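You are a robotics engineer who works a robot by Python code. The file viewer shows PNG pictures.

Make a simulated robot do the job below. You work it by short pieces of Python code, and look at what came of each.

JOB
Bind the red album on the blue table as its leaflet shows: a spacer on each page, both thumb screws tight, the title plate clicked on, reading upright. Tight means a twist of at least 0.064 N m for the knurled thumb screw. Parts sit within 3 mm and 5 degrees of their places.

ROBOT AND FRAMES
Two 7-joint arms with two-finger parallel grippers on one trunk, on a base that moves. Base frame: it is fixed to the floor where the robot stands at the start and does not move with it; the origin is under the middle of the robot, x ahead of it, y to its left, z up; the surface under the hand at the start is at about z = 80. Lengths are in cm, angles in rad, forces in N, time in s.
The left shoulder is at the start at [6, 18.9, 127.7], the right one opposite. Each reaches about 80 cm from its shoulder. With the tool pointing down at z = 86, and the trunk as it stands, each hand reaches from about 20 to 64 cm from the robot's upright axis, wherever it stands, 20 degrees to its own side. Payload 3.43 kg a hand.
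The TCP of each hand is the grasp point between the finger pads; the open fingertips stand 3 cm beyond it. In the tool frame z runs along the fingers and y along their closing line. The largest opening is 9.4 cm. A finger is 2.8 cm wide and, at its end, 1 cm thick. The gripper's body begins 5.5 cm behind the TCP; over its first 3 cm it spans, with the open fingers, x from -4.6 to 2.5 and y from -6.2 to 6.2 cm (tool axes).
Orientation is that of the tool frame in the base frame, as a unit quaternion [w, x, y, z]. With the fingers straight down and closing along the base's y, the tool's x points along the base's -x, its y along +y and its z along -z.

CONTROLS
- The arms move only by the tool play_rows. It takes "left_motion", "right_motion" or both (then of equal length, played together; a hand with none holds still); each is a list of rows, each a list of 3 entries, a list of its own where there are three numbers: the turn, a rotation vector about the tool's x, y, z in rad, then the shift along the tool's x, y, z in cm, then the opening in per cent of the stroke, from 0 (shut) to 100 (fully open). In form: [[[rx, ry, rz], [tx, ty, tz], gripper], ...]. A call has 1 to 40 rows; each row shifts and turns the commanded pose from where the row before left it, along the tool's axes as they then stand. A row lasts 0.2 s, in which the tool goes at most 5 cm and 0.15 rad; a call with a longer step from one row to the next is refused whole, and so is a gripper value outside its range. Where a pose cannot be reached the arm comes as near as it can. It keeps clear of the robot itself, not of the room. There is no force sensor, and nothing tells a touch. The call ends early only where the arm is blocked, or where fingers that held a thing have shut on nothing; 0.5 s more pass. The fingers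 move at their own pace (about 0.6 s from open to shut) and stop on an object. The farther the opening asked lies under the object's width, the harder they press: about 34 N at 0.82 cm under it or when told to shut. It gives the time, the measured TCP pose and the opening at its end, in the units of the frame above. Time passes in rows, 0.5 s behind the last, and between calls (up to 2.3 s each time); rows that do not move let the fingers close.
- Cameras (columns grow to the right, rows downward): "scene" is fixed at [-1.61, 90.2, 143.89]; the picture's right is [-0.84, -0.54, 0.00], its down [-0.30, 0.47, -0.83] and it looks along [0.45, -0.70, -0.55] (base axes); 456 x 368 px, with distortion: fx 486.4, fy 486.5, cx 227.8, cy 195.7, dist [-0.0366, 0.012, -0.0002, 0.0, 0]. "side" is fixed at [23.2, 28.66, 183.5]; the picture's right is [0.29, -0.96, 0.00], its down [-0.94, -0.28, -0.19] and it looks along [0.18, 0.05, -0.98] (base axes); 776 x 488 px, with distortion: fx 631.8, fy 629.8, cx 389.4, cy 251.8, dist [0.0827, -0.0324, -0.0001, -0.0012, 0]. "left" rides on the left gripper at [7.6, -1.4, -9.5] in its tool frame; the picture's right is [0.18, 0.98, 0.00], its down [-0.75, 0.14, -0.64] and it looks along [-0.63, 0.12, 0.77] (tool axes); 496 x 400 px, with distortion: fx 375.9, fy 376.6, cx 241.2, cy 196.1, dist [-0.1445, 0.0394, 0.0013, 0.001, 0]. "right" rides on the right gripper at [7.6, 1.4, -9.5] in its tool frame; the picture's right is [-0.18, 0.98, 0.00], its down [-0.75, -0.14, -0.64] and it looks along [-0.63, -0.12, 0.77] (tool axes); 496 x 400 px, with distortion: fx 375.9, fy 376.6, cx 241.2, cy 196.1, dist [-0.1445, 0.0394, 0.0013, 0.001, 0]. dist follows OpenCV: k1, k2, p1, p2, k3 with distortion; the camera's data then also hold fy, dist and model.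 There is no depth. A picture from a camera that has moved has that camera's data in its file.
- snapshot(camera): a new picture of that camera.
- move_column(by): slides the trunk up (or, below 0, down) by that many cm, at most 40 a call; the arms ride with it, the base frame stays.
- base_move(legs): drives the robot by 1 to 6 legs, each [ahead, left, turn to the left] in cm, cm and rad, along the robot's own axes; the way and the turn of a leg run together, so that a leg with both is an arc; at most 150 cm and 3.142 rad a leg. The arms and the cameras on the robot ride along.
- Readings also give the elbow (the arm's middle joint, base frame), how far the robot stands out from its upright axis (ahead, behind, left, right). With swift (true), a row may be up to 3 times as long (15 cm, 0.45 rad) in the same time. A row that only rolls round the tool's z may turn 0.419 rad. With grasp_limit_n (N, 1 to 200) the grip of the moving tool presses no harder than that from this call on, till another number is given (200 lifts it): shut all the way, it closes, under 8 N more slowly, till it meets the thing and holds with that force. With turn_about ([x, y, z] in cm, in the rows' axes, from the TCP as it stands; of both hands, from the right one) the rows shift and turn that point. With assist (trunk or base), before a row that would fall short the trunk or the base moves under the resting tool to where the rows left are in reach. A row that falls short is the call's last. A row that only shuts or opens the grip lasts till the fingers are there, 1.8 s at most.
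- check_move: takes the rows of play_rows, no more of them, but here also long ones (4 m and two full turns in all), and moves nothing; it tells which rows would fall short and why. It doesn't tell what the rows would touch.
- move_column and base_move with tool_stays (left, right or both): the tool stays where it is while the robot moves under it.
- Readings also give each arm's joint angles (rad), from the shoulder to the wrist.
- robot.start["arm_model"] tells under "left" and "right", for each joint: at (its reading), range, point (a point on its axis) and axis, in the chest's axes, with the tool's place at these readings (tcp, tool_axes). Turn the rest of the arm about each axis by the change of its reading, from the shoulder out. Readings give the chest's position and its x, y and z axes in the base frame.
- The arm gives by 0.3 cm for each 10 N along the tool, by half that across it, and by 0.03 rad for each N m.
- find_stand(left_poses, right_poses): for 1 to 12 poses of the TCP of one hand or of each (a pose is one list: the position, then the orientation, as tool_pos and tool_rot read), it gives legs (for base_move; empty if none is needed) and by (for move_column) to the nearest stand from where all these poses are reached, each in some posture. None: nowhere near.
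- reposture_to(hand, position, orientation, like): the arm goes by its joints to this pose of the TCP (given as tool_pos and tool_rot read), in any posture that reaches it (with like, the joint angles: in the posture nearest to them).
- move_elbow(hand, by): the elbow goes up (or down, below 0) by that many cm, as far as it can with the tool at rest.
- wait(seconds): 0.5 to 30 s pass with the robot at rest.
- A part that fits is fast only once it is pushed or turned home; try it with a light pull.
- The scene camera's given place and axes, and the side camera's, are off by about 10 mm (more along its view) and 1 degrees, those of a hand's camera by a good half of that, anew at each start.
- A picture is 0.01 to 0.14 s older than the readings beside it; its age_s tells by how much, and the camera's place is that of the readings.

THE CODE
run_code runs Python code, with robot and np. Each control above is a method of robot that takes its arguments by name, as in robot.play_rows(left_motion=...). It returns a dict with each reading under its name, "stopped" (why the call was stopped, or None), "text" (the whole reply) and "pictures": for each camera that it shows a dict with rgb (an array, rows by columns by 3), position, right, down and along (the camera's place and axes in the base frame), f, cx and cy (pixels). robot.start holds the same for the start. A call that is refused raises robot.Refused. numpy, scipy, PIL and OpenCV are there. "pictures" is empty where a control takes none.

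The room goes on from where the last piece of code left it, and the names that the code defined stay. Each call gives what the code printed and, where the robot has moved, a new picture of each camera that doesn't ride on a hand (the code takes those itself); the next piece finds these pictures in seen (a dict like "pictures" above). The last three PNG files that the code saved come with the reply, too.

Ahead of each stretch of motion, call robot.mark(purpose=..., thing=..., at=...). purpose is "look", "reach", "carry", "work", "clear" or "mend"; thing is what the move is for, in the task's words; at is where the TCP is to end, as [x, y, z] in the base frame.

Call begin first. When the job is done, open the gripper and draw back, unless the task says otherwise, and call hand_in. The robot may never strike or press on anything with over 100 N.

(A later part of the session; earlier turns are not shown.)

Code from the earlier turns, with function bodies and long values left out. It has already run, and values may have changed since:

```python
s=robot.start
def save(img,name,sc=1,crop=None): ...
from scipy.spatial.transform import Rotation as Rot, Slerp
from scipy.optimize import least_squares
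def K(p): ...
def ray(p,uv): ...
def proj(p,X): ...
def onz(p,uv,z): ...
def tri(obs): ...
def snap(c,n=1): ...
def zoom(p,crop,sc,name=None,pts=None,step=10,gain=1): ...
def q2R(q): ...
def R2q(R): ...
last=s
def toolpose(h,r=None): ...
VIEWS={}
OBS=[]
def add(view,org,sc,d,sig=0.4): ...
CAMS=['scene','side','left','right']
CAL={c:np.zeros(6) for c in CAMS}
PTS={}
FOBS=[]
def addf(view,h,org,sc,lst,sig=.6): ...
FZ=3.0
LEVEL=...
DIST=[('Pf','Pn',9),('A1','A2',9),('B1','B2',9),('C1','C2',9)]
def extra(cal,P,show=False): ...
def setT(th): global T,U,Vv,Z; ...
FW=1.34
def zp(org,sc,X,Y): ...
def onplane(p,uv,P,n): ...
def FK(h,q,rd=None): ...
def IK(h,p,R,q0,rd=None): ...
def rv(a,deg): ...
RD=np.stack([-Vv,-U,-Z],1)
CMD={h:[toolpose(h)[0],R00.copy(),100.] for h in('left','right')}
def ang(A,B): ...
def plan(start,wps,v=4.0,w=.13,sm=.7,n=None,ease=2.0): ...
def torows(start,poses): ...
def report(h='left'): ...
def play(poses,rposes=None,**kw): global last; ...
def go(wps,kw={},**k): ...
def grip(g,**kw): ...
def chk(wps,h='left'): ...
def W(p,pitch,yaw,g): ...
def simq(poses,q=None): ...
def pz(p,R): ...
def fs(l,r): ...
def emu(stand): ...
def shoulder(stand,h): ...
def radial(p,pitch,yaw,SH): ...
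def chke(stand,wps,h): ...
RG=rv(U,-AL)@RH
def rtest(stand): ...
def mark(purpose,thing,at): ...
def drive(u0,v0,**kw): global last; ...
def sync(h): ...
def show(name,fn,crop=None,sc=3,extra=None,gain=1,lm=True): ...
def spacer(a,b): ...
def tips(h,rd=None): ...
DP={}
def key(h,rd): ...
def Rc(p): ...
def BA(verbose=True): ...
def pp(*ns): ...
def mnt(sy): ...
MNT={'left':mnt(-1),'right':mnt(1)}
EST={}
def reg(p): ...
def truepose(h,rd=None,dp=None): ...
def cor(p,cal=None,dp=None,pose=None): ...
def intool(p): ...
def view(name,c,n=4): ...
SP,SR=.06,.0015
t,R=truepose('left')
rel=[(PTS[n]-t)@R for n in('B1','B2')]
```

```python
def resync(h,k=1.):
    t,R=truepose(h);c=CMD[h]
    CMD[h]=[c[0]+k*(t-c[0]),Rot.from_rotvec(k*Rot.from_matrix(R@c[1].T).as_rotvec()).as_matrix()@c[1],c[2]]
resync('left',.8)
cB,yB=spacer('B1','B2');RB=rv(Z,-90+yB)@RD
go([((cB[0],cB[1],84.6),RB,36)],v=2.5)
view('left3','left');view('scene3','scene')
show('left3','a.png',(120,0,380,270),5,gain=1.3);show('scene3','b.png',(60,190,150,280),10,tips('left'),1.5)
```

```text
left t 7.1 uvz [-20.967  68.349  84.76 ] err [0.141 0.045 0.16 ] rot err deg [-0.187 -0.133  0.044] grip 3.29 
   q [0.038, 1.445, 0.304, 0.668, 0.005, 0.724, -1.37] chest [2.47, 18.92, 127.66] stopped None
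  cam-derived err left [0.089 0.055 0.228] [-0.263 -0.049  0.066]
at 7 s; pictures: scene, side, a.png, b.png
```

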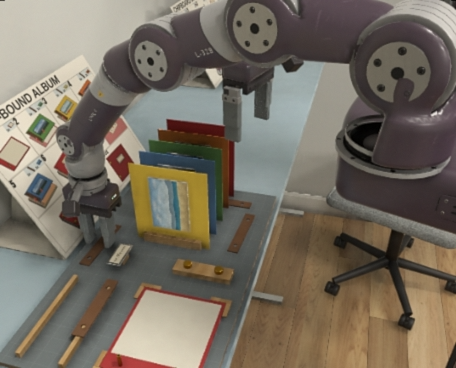

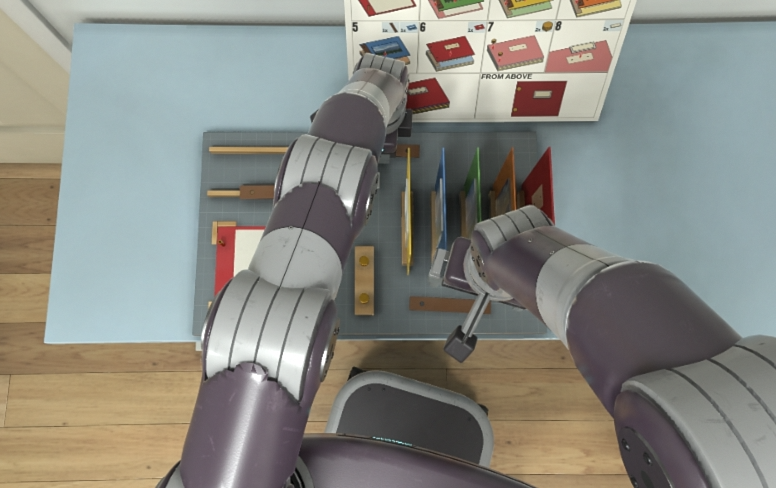

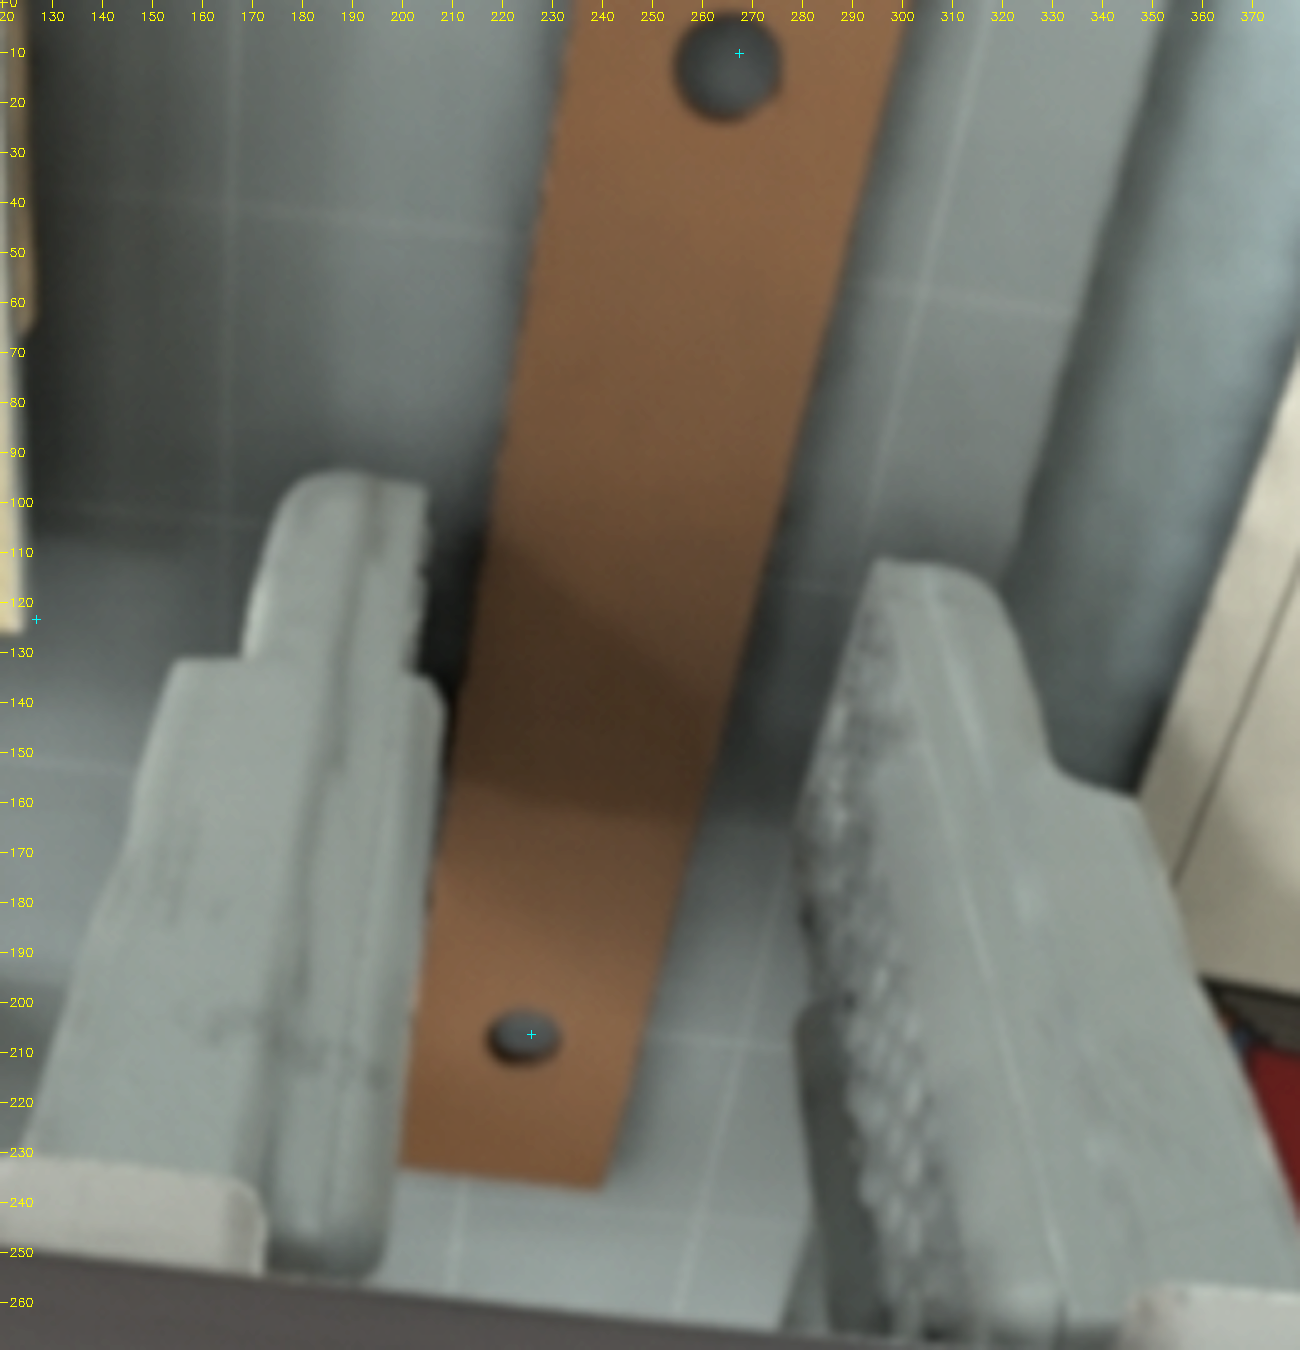

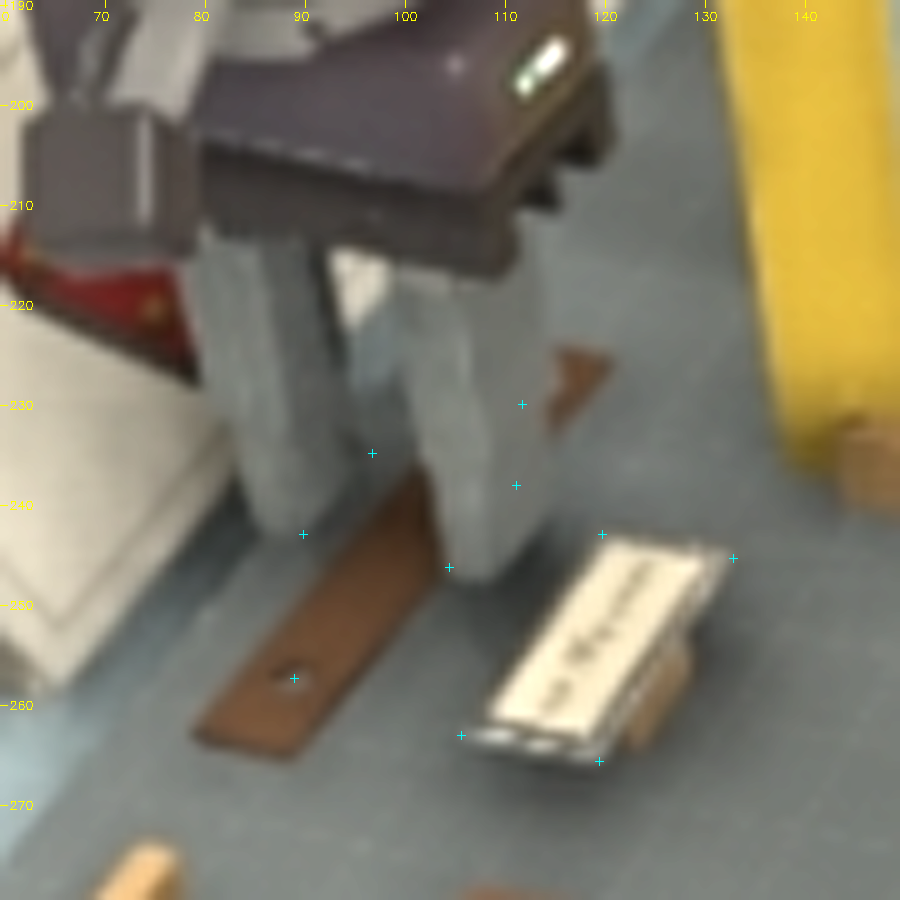

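```python
add('left3',(120,0),5,dict(B1=(727,66),B2=(525,1037),Tfr=(23,633)),.4)
addf('left3','left',(120,0),5,[(1,-1,428,486),(1,1,876,557)])
sol=BA();pp('B1','B2','Pf','Pn','Tfr','Wfl','Gbn','Mnr')
t,R=truepose('left');rel=[(PTS[n]-t)@R for n in('B1','B2')];print(rel, (t-CMD['left'][0])@T)
p=cor(VIEWS['left3']);print([onz(p,zp((120,0),5,*q),PTS['B2'][2])@T for q in[(672,66),(782,66),(727,9),(727,124),(605,1190),(402,1166),(565,50),(889,80)]])
zoom(VIEWS['left3'],(195,185,255,245),14,'a.png',gain=1.6)
```

```text
cost 34.15877319593002 365
  fres left3 left 1 1 [-1.742  0.181]
scene [0.101 0.055 0.16 ] [-0.724  0.514  0.306]
side [-0.043  0.403  1.705] [0.367 0.708 0.174]
left [-0.2    0.196 -0.139] [-0.303  0.254  0.603]
right [-0.425  0.356 -0.583] [0.103 0.152 0.47 ]
left [-28.5  38.2 112.9] [-0.029 -0.001  0.008] [ 0.055  0.064 -0.01 ]
left [-46.2  45.8 113. ] [ 0.004 -0.027 -0.015] [-0.067 -0.    -0.015]
left [-21.   68.2  88.1] [ 0.084 -0.018  0.067] [-0.016 -0.014  0.025]
left [-21.   68.3  84.8] [-0.052  0.047  0.001] [ 0.014 -0.015 -0.024]
right [  8.1  34.  107.7] [ 0.005  0.001 -0.012] [ 0.    -0.007  0.016]
right [ -9.4  41.4 107.7] [-0.005 -0.001 -0.038] [-0.004  0.013  0.019]
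B1 [-25.547  68.497  81.173]
B2 [-16.566  68.091  81.161]
Pf [-46.419  51.937  83.479]
Pn [-46.409  42.937  83.478]
Tfr [-21.218  63.875  82.37 ]
Wfl [-44.647  54.451  81.22 ]
Gbn [-7.134 46.92  80.981]
Mnr [ 5.214 37.581 80.784]
[array([ 4.509, -0.091,  3.614]), array([-4.482, -0.096,  3.644])] [0.063 0.097 0.195]
[array([-25.49 ,  68.129,  81.161]), array([-25.595,  68.867,  81.161]), array([-25.911,  68.435,  81.161]), array([-25.155,  68.564,  81.161]), array([-14.581,  69.137,  81.161]), array([-14.664,  67.035,  81.161]), array([-25.5  ,  67.398,  81.161]), array([-25.61 ,  69.608,  81.161])]
at 7 s; pictures: a.png
```

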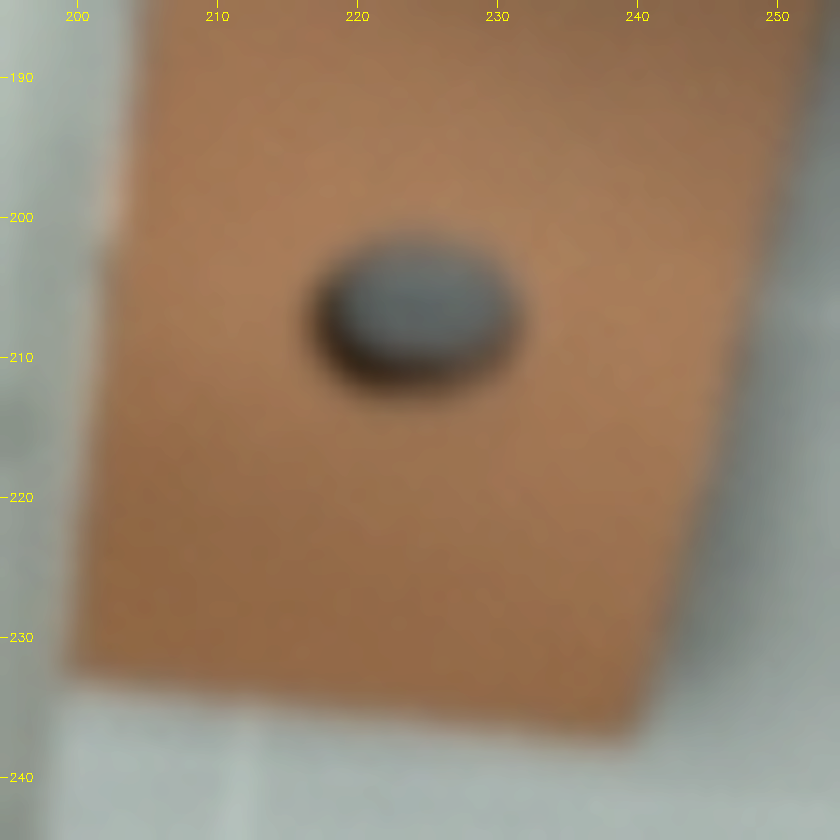

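```python
def cur(h='left'): return CMD[h][0]@T
def goh(h,wps,kw={},**k):
    pl=plan(CMD[h],wps,**k)
    play(pl,None,**kw) if h=='left' else play(None,pl,**kw)
def griph(h,g,**kw):
    pl=[[CMD[h][0],CMD[h][1],g]]
    play(pl,None,**kw) if h=='left' else play(None,pl,**kw)
resync('left',.8)
p1=cur()+(CMD['left'][1]@np.array([0,-.08,.90]))@T
pl=plan(CMD['left'],[(p1,RB,36)],n=2);pl+=[pl[-1],[pl[-1][0],pl[-1][1],0]]
play(pl,grasp_limit_n=10)
view('left4','left');show('left4','a.png',(120,0,380,270),4,gain=1.3)
```

```text
left t 9.1 uvz [-20.815  68.23   84.26 ] err [ 0.246 -0.068  0.403] rot err deg [ 0.093  0.066 -0.047] grip 2.14 
   q [0.035, 1.47, 0.297, 0.654, -0.003, 0.719, -1.361] chest [2.22, 18.73, 127.57] stopped None
  cam-derived err left [ 0.084 -0.051  0.269] [ 0.187  0.187 -0.037]
at 9 s; pictures: scene, side, a.png
```

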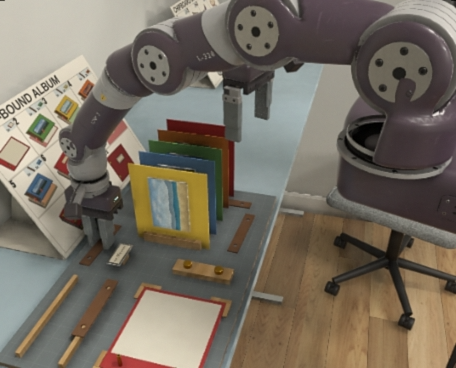

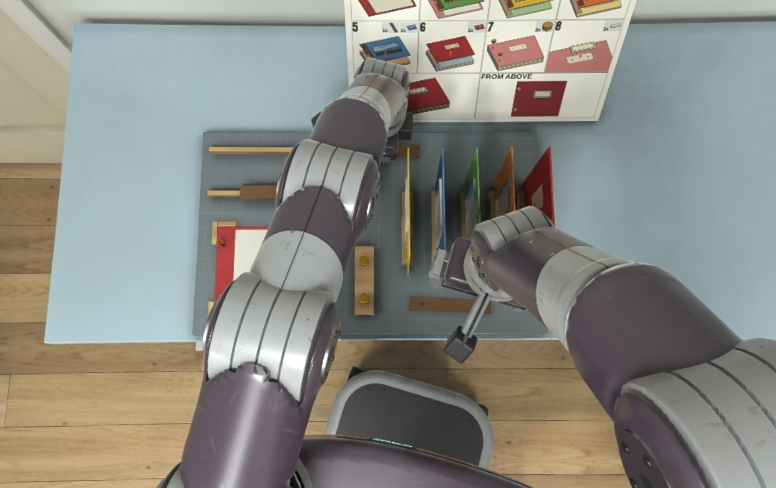

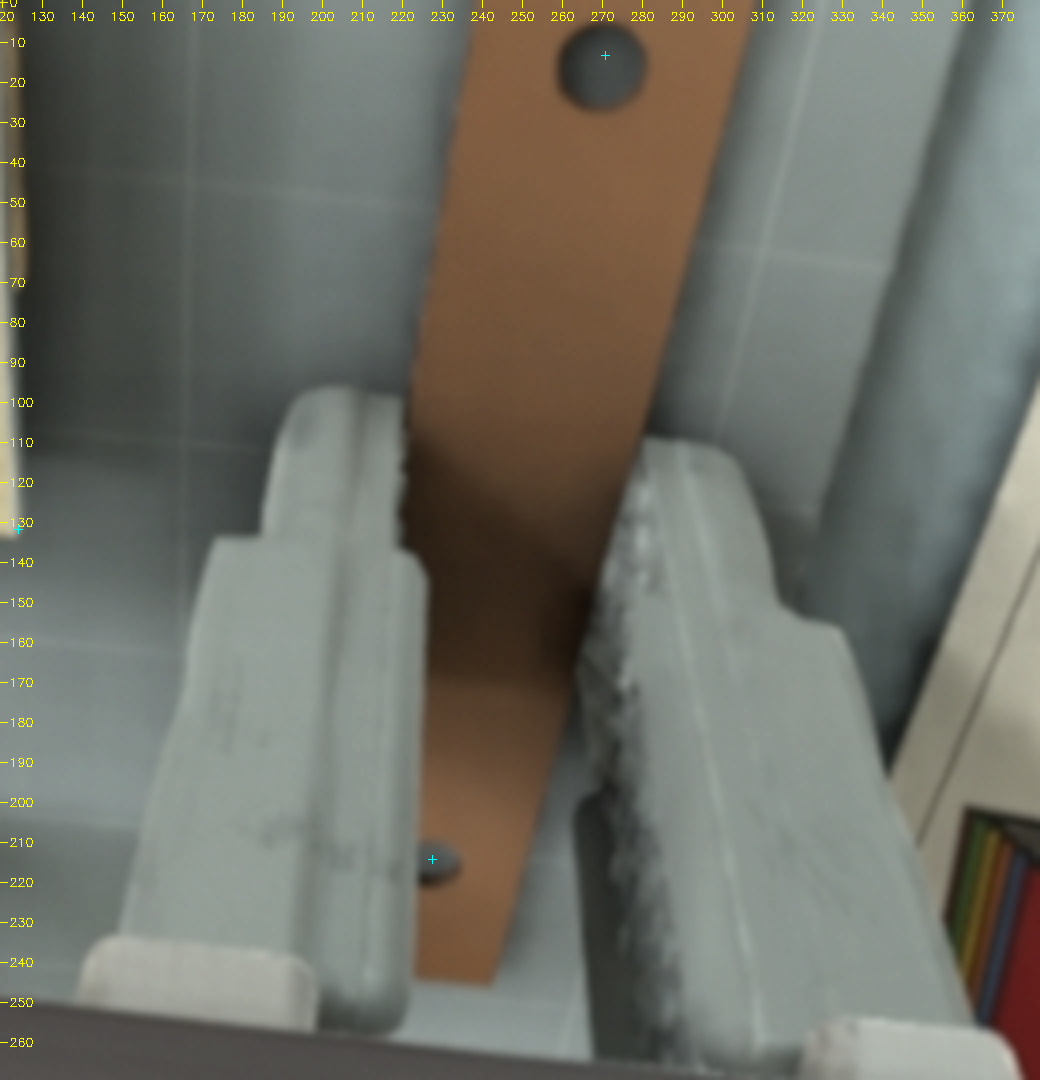

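```python
view('left4b','left');zoom(VIEWS['left4b'],(180,80,320,180),9,'a.png',gain=1.6)
p=intool(VIEWS['left4'])
for z in(2.7,2.9,3.1): print(z,onz(p,zp((120,0),4,602,67),z),onz(p,zp((120,0),4,430,864),z),onz(p,zp((120,0),4,492,986),z),onz(p,zp((120,0),4,466,50),z),onz(p,zp((120,0),4,732,90),z))
```

```text
cam-derived err left [ 0.084 -0.051  0.269] [ 0.187  0.187 -0.037]
2.7 [ 4.632 -0.01   2.7  ] [-4.117 -0.006  2.7  ] [-6.016  1.057  2.7  ] [ 4.57  -1.092  2.7  ] [4.653 1.054 2.7  ]
2.9 [4.586 0.015 2.9  ] [-4.304  0.019  2.9  ] [-6.234  1.1    2.9  ] [ 4.523 -1.084  2.9  ] [4.607 1.097 2.9  ]
3.1 [4.54  0.041 3.1  ] [-4.491  0.044  3.1  ] [-6.451  1.142  3.1  ] [ 4.475 -1.076  3.1  ] [4.561 1.139 3.1  ]
at 9 s; pictures: a.png
```

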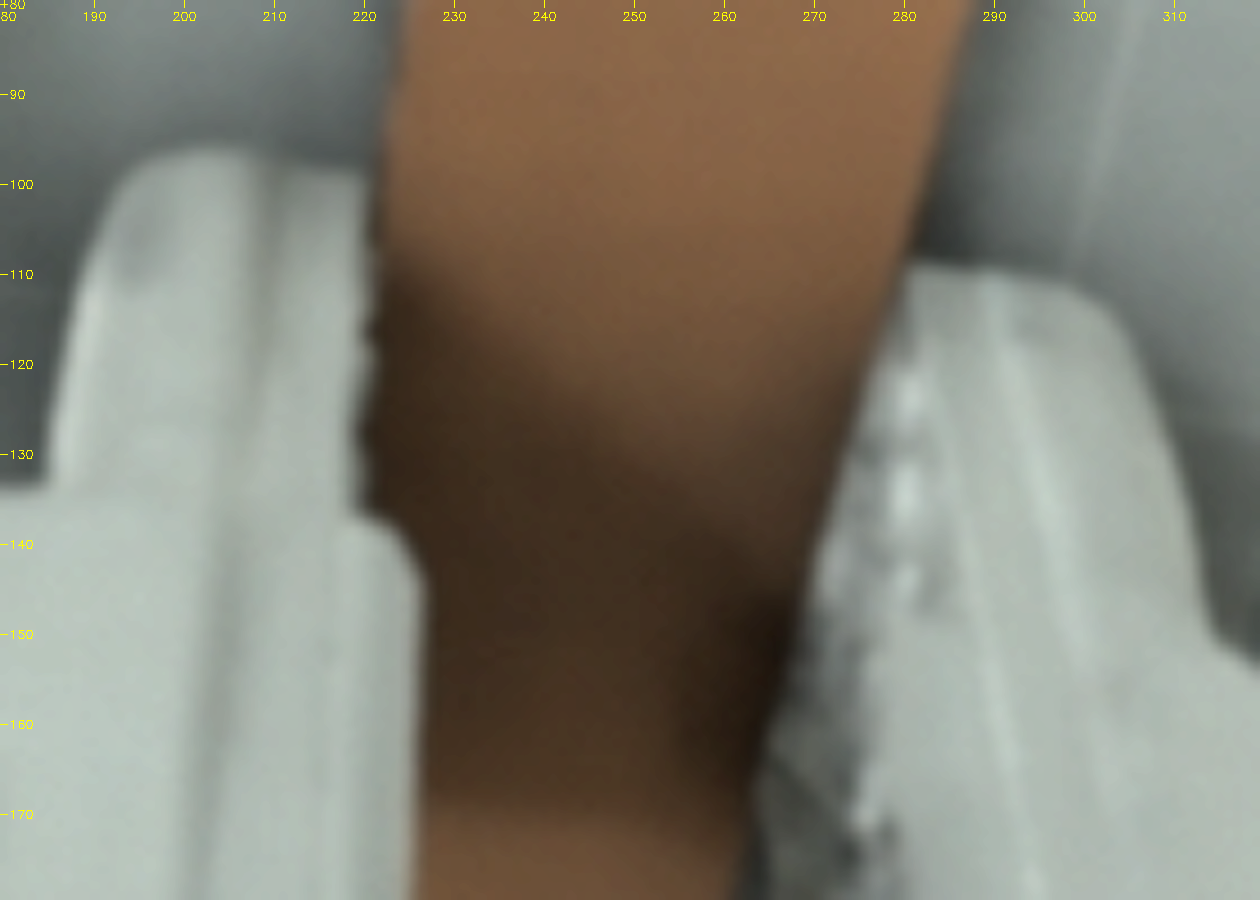

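```python
mark('carry','spacer',(-53,46,90))
p1=cur()
go([(p1+[0,0,3.5],RB,0)],v=1.8)
view('left5','left');show('left5','a.png',(120,0,380,270),4,gain=1.3)
```

```text
left t 10.3 uvz [-20.973  68.225  87.25 ] err [ 0.088 -0.073 -0.107] rot err deg [ 0.347  0.106 -0.208] grip 2.14 
   q [0.035, 1.326, 0.353, 0.756, -0.007, 0.698, -1.358] chest [2.35, 18.8, 127.69] stopped None
  cam-derived err left [ 0.016 -0.032 -0.169] [0.362 0.179 0.052]
at 10 s; pictures: scene, side, a.png
```

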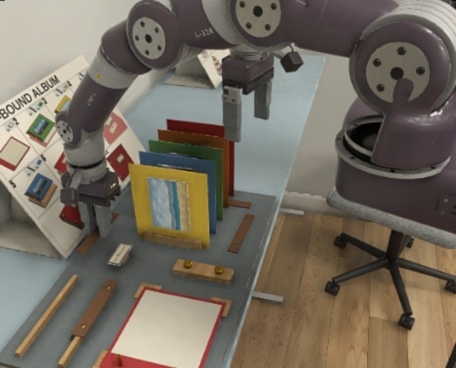

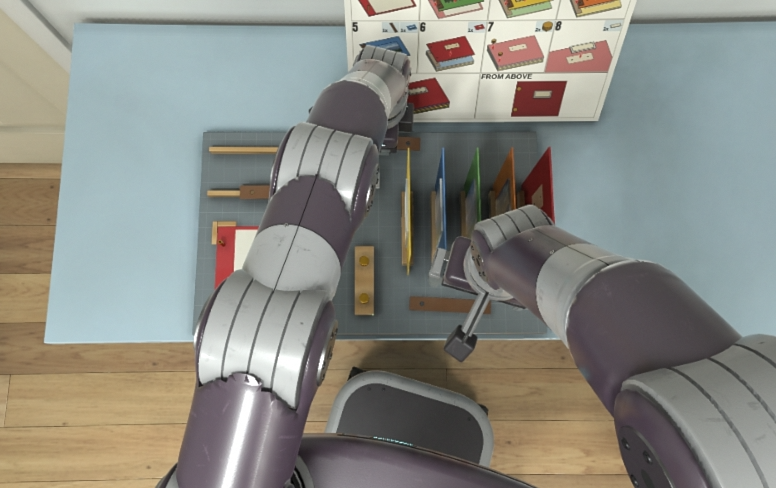

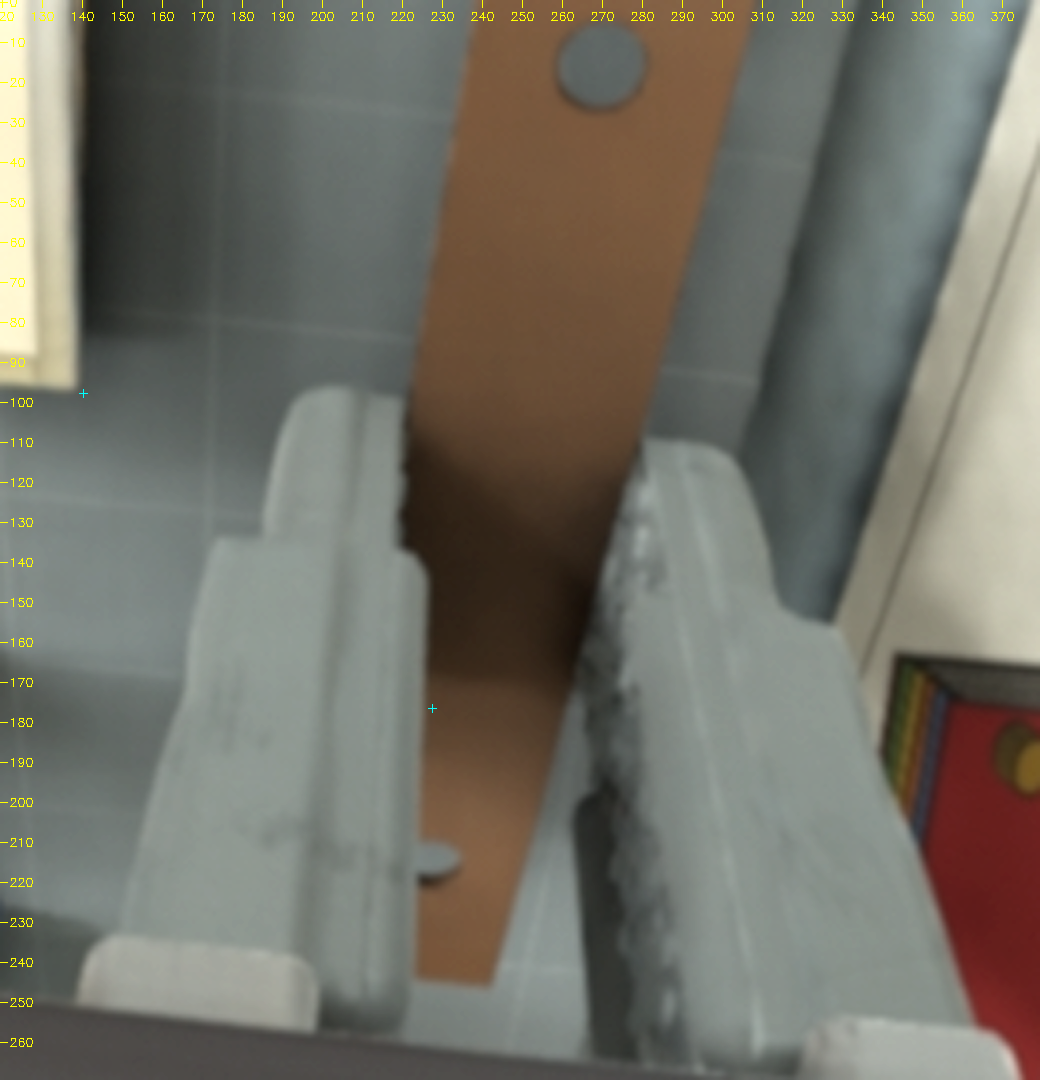

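```python
go([((-24,67.5,93),rv(Z,-85)@RD,0),((-41.6,56.5,100),RD,0)])
drive(-29,-3.3)
last=robot.move_column(by=-10);print(last['text'])
sync('left');sync('right')
for c in CAMS: view(c+'6',c)
resync('left');resync('right');report('left');report('right')
show('left6','a.png',(0,0,496,280));show('right6','b.png',(0,0,496,280),gain=1.2)
```

```text
left t 14.7 uvz [-41.434  56.471  99.77 ] err [ 0.166 -0.029 -0.23 ] rot err deg [ 0.307 -0.276 -0.162] grip 2.14 
   q [0.49, 0.527, 0.691, 1.496, 0.012, 0.422, -0.218] chest [2.29, 18.86, 127.63] stopped None
time_s: 16.7
left_tool_pos: [28.43, 64.02, 99.65]
left_tool_rot: [0.003, -0.143, 0.99, -0.002]
left_grip_width: 2.14
left_joint angles: [0.49, 0.525, 0.693, 1.497, 0.014, 0.419, -0.218]
left_elbow: [15.6, 57.23, 143.56]
right_tool_pos: [23.25, 28.87, 107.61]
right_tool_rot: [-0.002, 0.0, 1.0, -0.001]
right_grip_width: 9.39
right_joint angles: [-0.621, 0.44, 0.337, 1.906, 0.0, 0.461, 0.621]
right_elbow: [11.06, 20.2, 150.58]
trunk travel left (down, up): [-84.9, 14.1]
robot x, y, heading: [-11.41, 27.16, 0.005]
stands out: [45.3, 26.5, 42.4, 27.9]
chest position: [-11.4, 27.11, 127.59]
chest axes: [[1.0, 0.0016, -0.001], [-0.0016, 1.0, -0.0014], [0.001, 0.0014, 1.0]]
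time_s: 18.5
left_tool_pos: [28.36, 64.02, 89.79]
left_tool_rot: [0.003, -0.143, 0.99, -0.002]
left_grip_width: 2.14
left_joint angles: [0.492, 0.525, 0.691, 1.503, 0.014, 0.417, -0.22]
left_elbow: [15.58, 57.03, 133.8]
right_tool_pos: [23.24, 28.87, 97.69]
right_tool_rot: [-0.002, 0.0, 1.0, -0.001]
right_grip_width: 9.39
right_joint angles: [-0.623, 0.436, 0.342, 1.901, -0.002, 0.463, 0.625]
right_elbow: [10.96, 19.74, 141.16]
trunk travel left (down, up): [-74.9, 24.1]
robot x, y, heading: [-11.4, 27.15, 0.005]
stands out: [45.2, 26.5, 42.4, 27.9]
chest position: [-11.45, 27.03, 117.71]
chest axes: [[1.0, 0.0015, -0.0012], [-0.0015, 1.0, -0.0011], [0.0012, 0.0011, 1.0]]
  cam-derived err left [ 0.16  -0.026 -0.012] [-0.219 -0.121  0.005]
  cam-derived err right [-0.046  0.055  0.007] [0.097 0.032 0.061]
left t 18.5 uvz [-53.25   45.468  89.79 ] err [-0.08   0.013  0.006] rot err deg [ 0.11   0.061 -0.002] grip 2.14 
   q [0.492, 0.525, 0.691, 1.503, 0.014, 0.417, -0.22] chest [-11.45, 27.03, 117.71] stopped None
right t 18.5 uvz [-21.027  30.519  97.69 ] err [ 0.023 -0.028 -0.004] rot err deg [-0.048 -0.016 -0.03 ] grip 9.39 
   q [-0.623, 0.436, 0.342, 1.901, -0.002, 0.463, 0.625] chest [-11.45, 27.03, 117.71] stopped None
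at 18 s; pictures: scene, side, a.png, b.png
```

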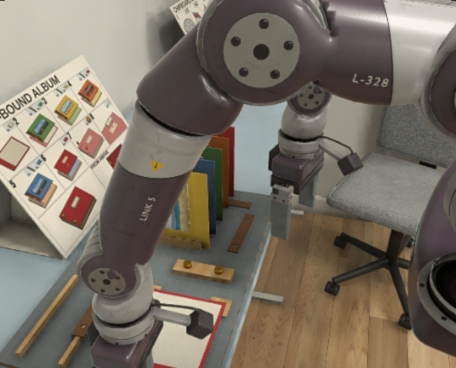

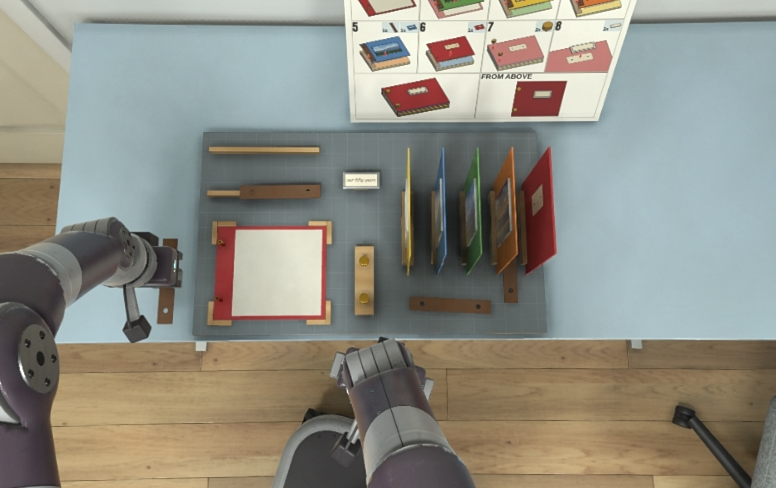

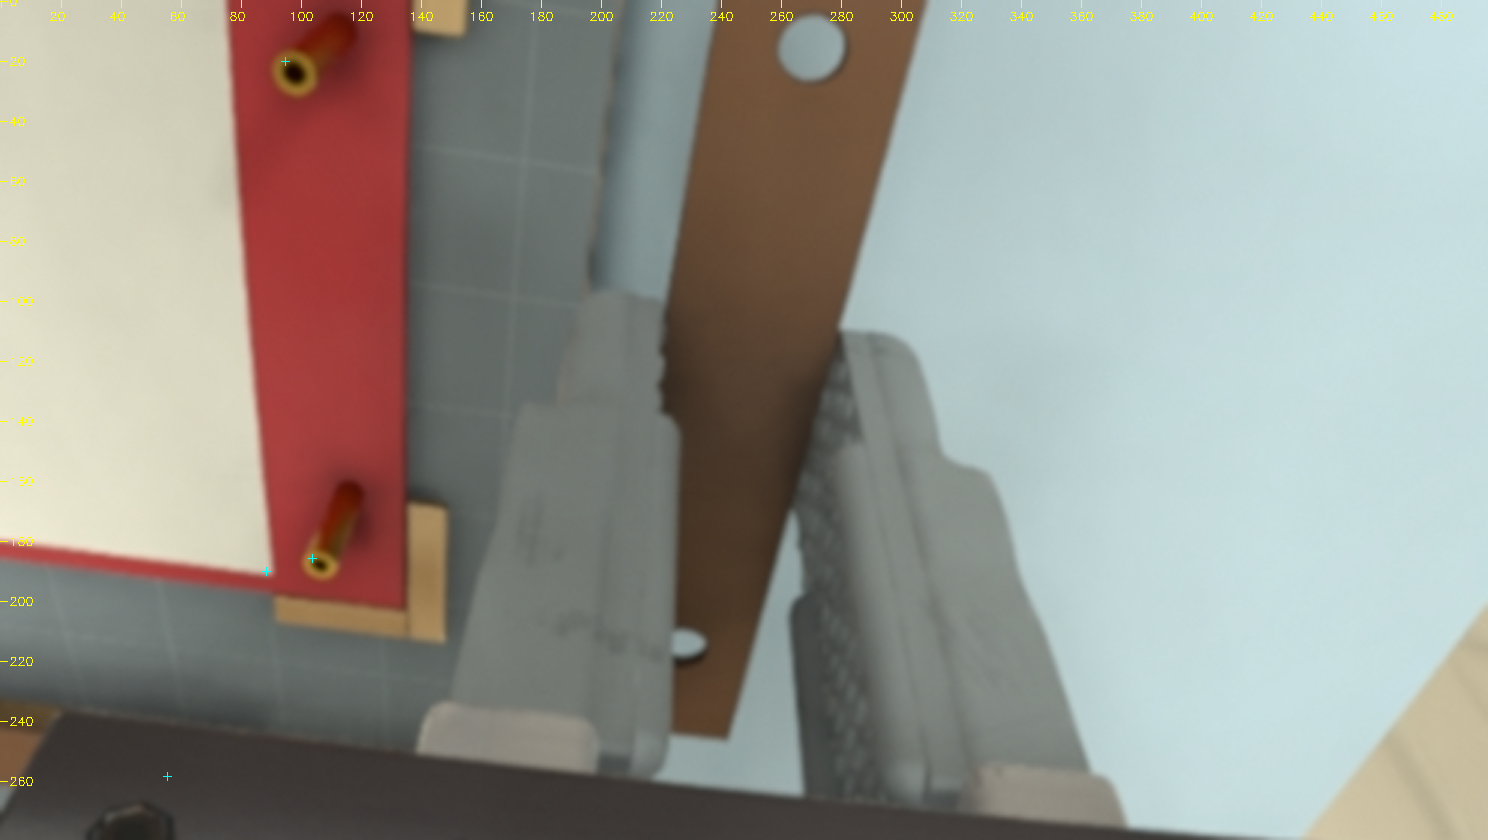

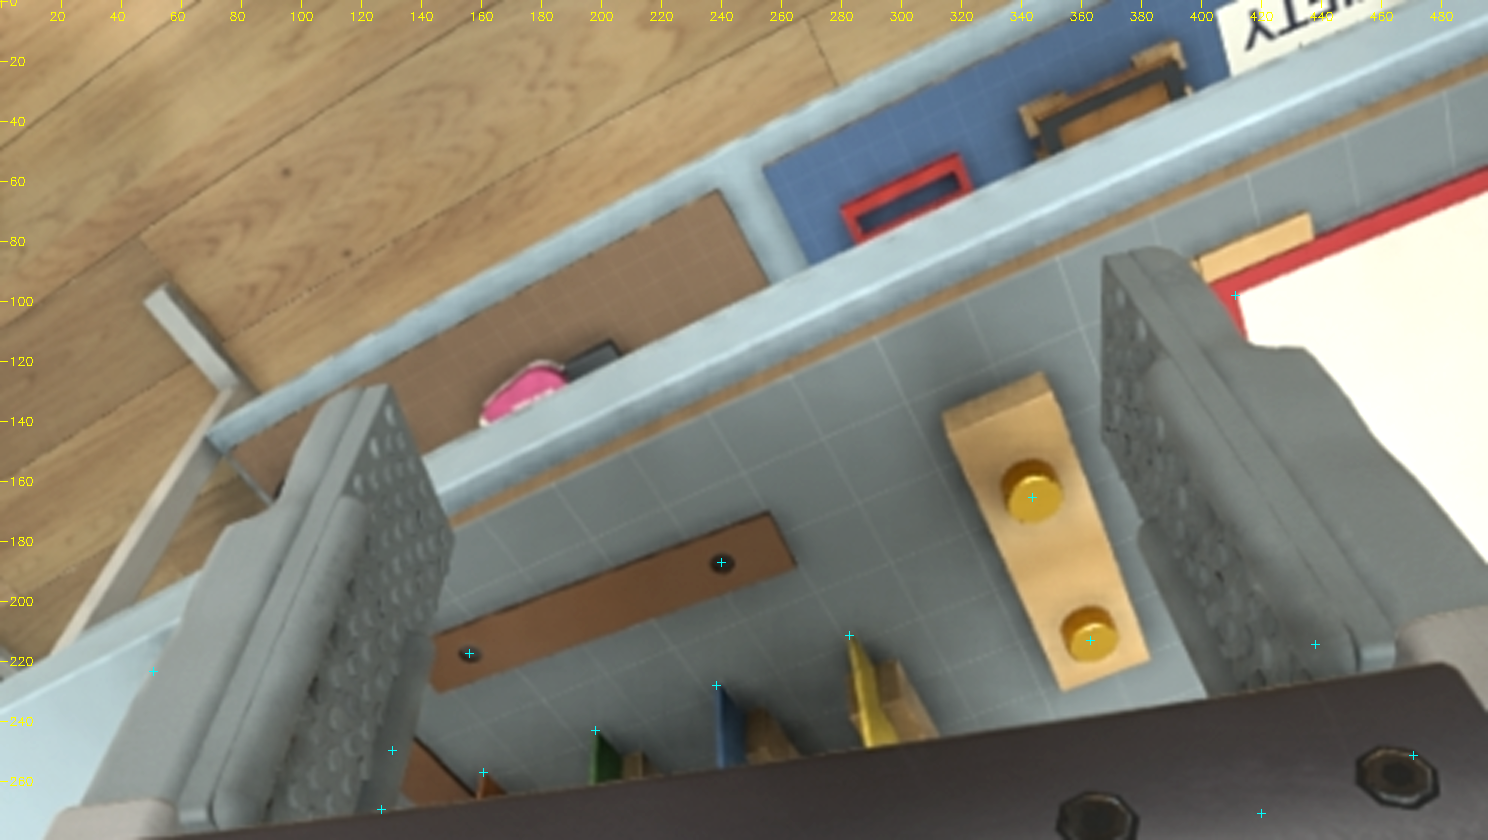

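```python
add('left6',(0,0),3,dict(Pn=(295,74),Pf=(320,565),Wfl=(273,576)),.4)
add('right6',(0,0),3,dict(C1=(722,563),C2=(470,654),S2=(1033,497),S1=(1091,639),Wnr=(1238,295),Ybn=(849,636)),.5)
add('left5',(120,0),4,dict(Tfr=(76,389)),.6)
sol=BA();pp('Pf','Pn','Wfl','Gbn','Gtn','Gtf','Ytn','Ybn','Otn','Btn','Rtn','Rtf')
S=shoulder((-29.2,-3.2,-16.6,0),'right');print(S)
w=[(p,radial(p,a,yw,S),g) for p,a,yw,g in [((-18,34,100),20,-8,85),((-13.5,39,101.5),45,0,60),((-10,41.5,101),62,0,45)]]+[((-7.35,42.5,100),RG,32)]
pl=plan(CMD['right'],w);print(len(pl),robot.check_move(right_motion=torows(CMD['right'],pl))['text'])
chk(w+[((-7.2,46.9,97.3),RG,32),((-7.2,46.9,101),RG,32),((-7.2,48,117),RG,0),((-18,46,110),rv(Vv,65)@RG,0),((-26,41,98),rv(Vv,83)@RG,0),((-27,40,88),rv(Vv,83)@RG,0),((-31.2,39.9,83.2),rv(Vv,83)@RG,0),((-26,39,83.2),rv(Vv,83)@RG,0)],'right')
```

```text
cost 38.62051076418903 403
  fres left3 left 1 1 [-1.806  0.16 ]
scene [0.033 0.063 0.107] [-0.727  0.551  0.339]
side [0.011 0.355 1.679] [0.344 0.66  0.242]
left [-0.2    0.193 -0.156] [-0.321  0.239  0.666]
right [-0.437  0.366 -0.577] [0.147 0.182 0.524]
left [-53.2  45.5  89.8] [ 0.08  -0.087  0.008] [-0.001 -0.019 -0.028]
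left [-28.5  38.2 112.9] [-0.052  0.01   0.011] [ 0.052  0.08  -0.007]
left [-46.2  45.8 113. ] [-0.016 -0.004 -0.014] [-0.057  0.016 -0.009]
left [-21.   68.2  88.1] [ 0.074 -0.017  0.069] [-0.016 -0.012  0.025]
left [-21.   68.2  87.2] [ 0.022  0.06  -0.001] [ 0.009 -0.003  0.003]
left [-21.   68.3  84.8] [-0.062  0.047  0.004] [ 0.014 -0.014 -0.026]
right [-21.   30.5  97.7] [ 0.01  -0.006 -0.013] [-0.004  0.003 -0.009]
right [  8.1  34.  107.7] [-0.004 -0.011 -0.015] [-0.     0.003  0.014]
right [ -9.4  41.4 107.7] [-0.011 -0.001 -0.041] [0.001 0.013 0.012]
Pf [-46.466  51.988  83.478]
Pn [-46.466  42.991  83.479]
Wfl [-44.688  54.481  81.223]
Gbn [-7.169 46.913 80.986]
Gtn [-7.506 46.891 98.56 ]
Gtf [-7.569 62.025 98.598]
Ytn [-17.123  46.861  98.605]
Ybn [-16.752  46.871  81.047]
Otn [-2.706 46.902 98.471]
Btn [-12.313  46.841  98.606]
Rtn [ 2.417 46.934 98.52 ]
Rtf [ 2.41  62.088 98.519]
[-9.345 -2.754  0.   ]
14 right hand would fall short: row 8, 9, 10, 11, 12, 13 (row 8: joint 2, 5, 7 at its end (1 is at the shoulder); short by 1.0 cm and 0.07 rad; another posture of the arm reaches the last pose; with assist the robot looks for a place from which the rows are in reach)
every row is in reach
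at 18 s; pictures: scene, side
```

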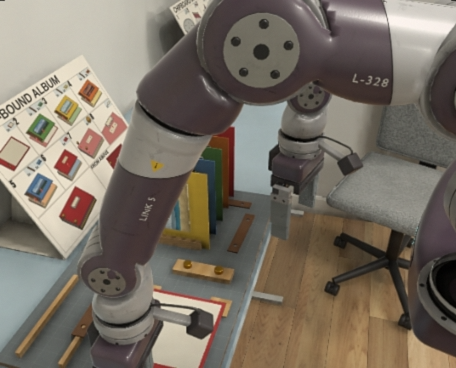

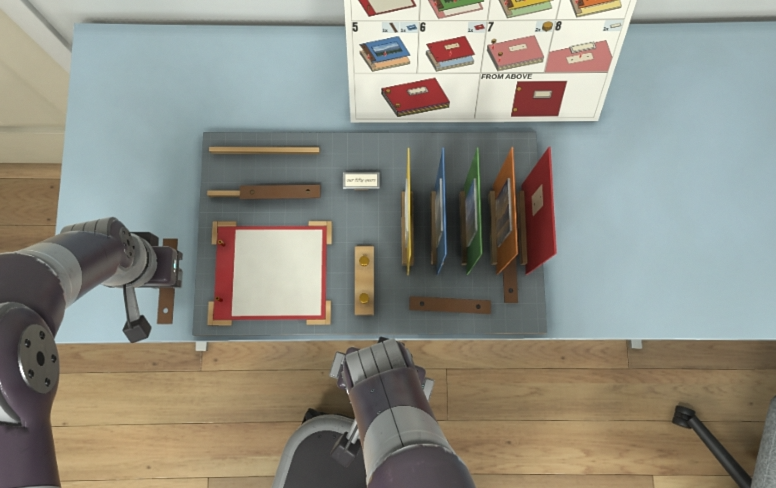

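```python
def inplane(pl,S):
    out=[]
    for p,R,g in pl:
        d=p-T@S;d[2]=0;n=np.cross(Z,d/np.linalg.norm(d));z=R[:,2];z2=z-n*(z@n);z2/=np.linalg.norm(z2)
        out.append([p,Rot.from_rotvec(np.cross(z,z2)).as_matrix()@R,g])
    return out
for du in(0,-.15,.15):
    S=np.array([-9.35+du,-2.93,0])
    w=[(p,radial(p,a,yw,S),g) for p,a,yw,g in [((-18,34,100),20,-8,85),((-13.5,39,101.5),45,0,60),((-10,41.5,101),62,0,45)]]+[((-7.35,42.5,100),RG,32)]
    pl=plan(CMD['right'],w);pl=inplane(pl[:9],S)+pl[9:];print(du,robot.check_move(right_motion=torows(CMD['right'],pl))['text'])
q0=np.array(last['right_joint angles']);q1,e=IK('right',T@[-7.35,42.5,100],RG,np.array([-.25,.4,.7,1.8,0,-1.2,0]));print(q1,e)
for a in np.linspace(0,1,9):
    p,R,_=FK('right',q0+a*(q1-q0));print(p@T,R[:,2]@T)
```

```text
0 every row is in reach
-0.15 every row is in reach
0.15 every row is in reach
[-0.213  0.517  0.884  1.819 -0.075 -1.475 -0.006] 5.749322601272243e-05
[-20.905  30.494  97.849] [ 0.001 -0.    -1.   ]
[-19.922  33.733  96.028] [-0.046  0.167 -0.985]
[-18.664  36.68   94.88 ] [-0.079  0.332 -0.94 ]
[-17.152  39.218  94.389] [-0.098  0.49  -0.866]
[-15.421  41.239  94.517] [-0.102  0.634 -0.766]
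[-13.515  42.647  95.215] [-0.092  0.76  -0.643]
[-11.491  43.364  96.416] [-0.071  0.863 -0.5  ]
[-9.412 43.328 98.041] [-0.039  0.939 -0.342]
[ -7.35  42.5  100.  ] [-0.     0.985 -0.174]
at 18 s; pictures: scene, side
```

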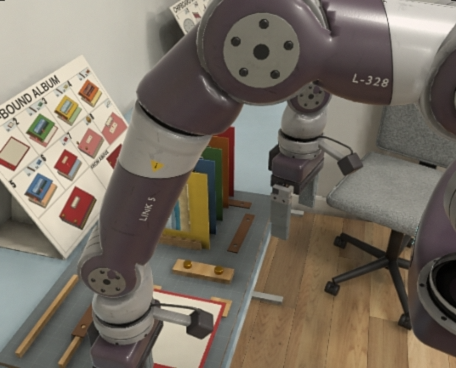

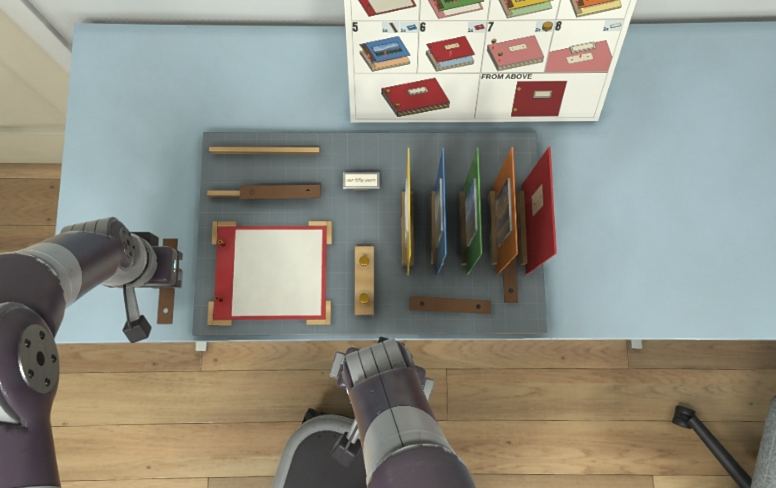

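```python
S=np.array([-9.35,-2.93,0]);RGl=rv(Vv,-.8)@RG
w=[(p,radial(p,a,yw,S),g) for p,a,yw,g in [((-18,34,99),20,-8,85),((-13.5,38.5,99.5),45,0,60),((-10,41,99),62,0,45)]]+[((-7.42,42.6,98.2),RGl,30)]
pl=plan(CMD['right'],w);pl=inplane(pl[:9],S)+pl[9:];tx=robot.check_move(right_motion=torows(CMD['right'],pl))['text'];print(tx)
assert tx.startswith('every')
mark('reach','green page',(-7.42,46.75,97.5))
play(None,pl)
view('right7','right');view('side7','side');view('left7','left')
show('right7','a.png',(0,0,496,280),gain=1.2)
```

```text
every row is in reach
right t 22.3 uvz [-7.314 42.637 98.17 ] err [ 0.106  0.037 -0.03 ] rot err deg [ 0.186 -0.13   0.214] grip 2.92 
   q [-0.208, 0.564, 0.915, 1.761, -0.084, -1.499, -0.024] chest [-11.41, 26.96, 117.57] stopped None
  cam-derived err right [-0.038 -0.003 -0.078] [ 0.088 -0.09   0.361]
  cam-derived err left [ 0.027  0.133 -0.081] [-0.059  0.045 -0.111]
at 22 s; pictures: scene, side, a.png
```

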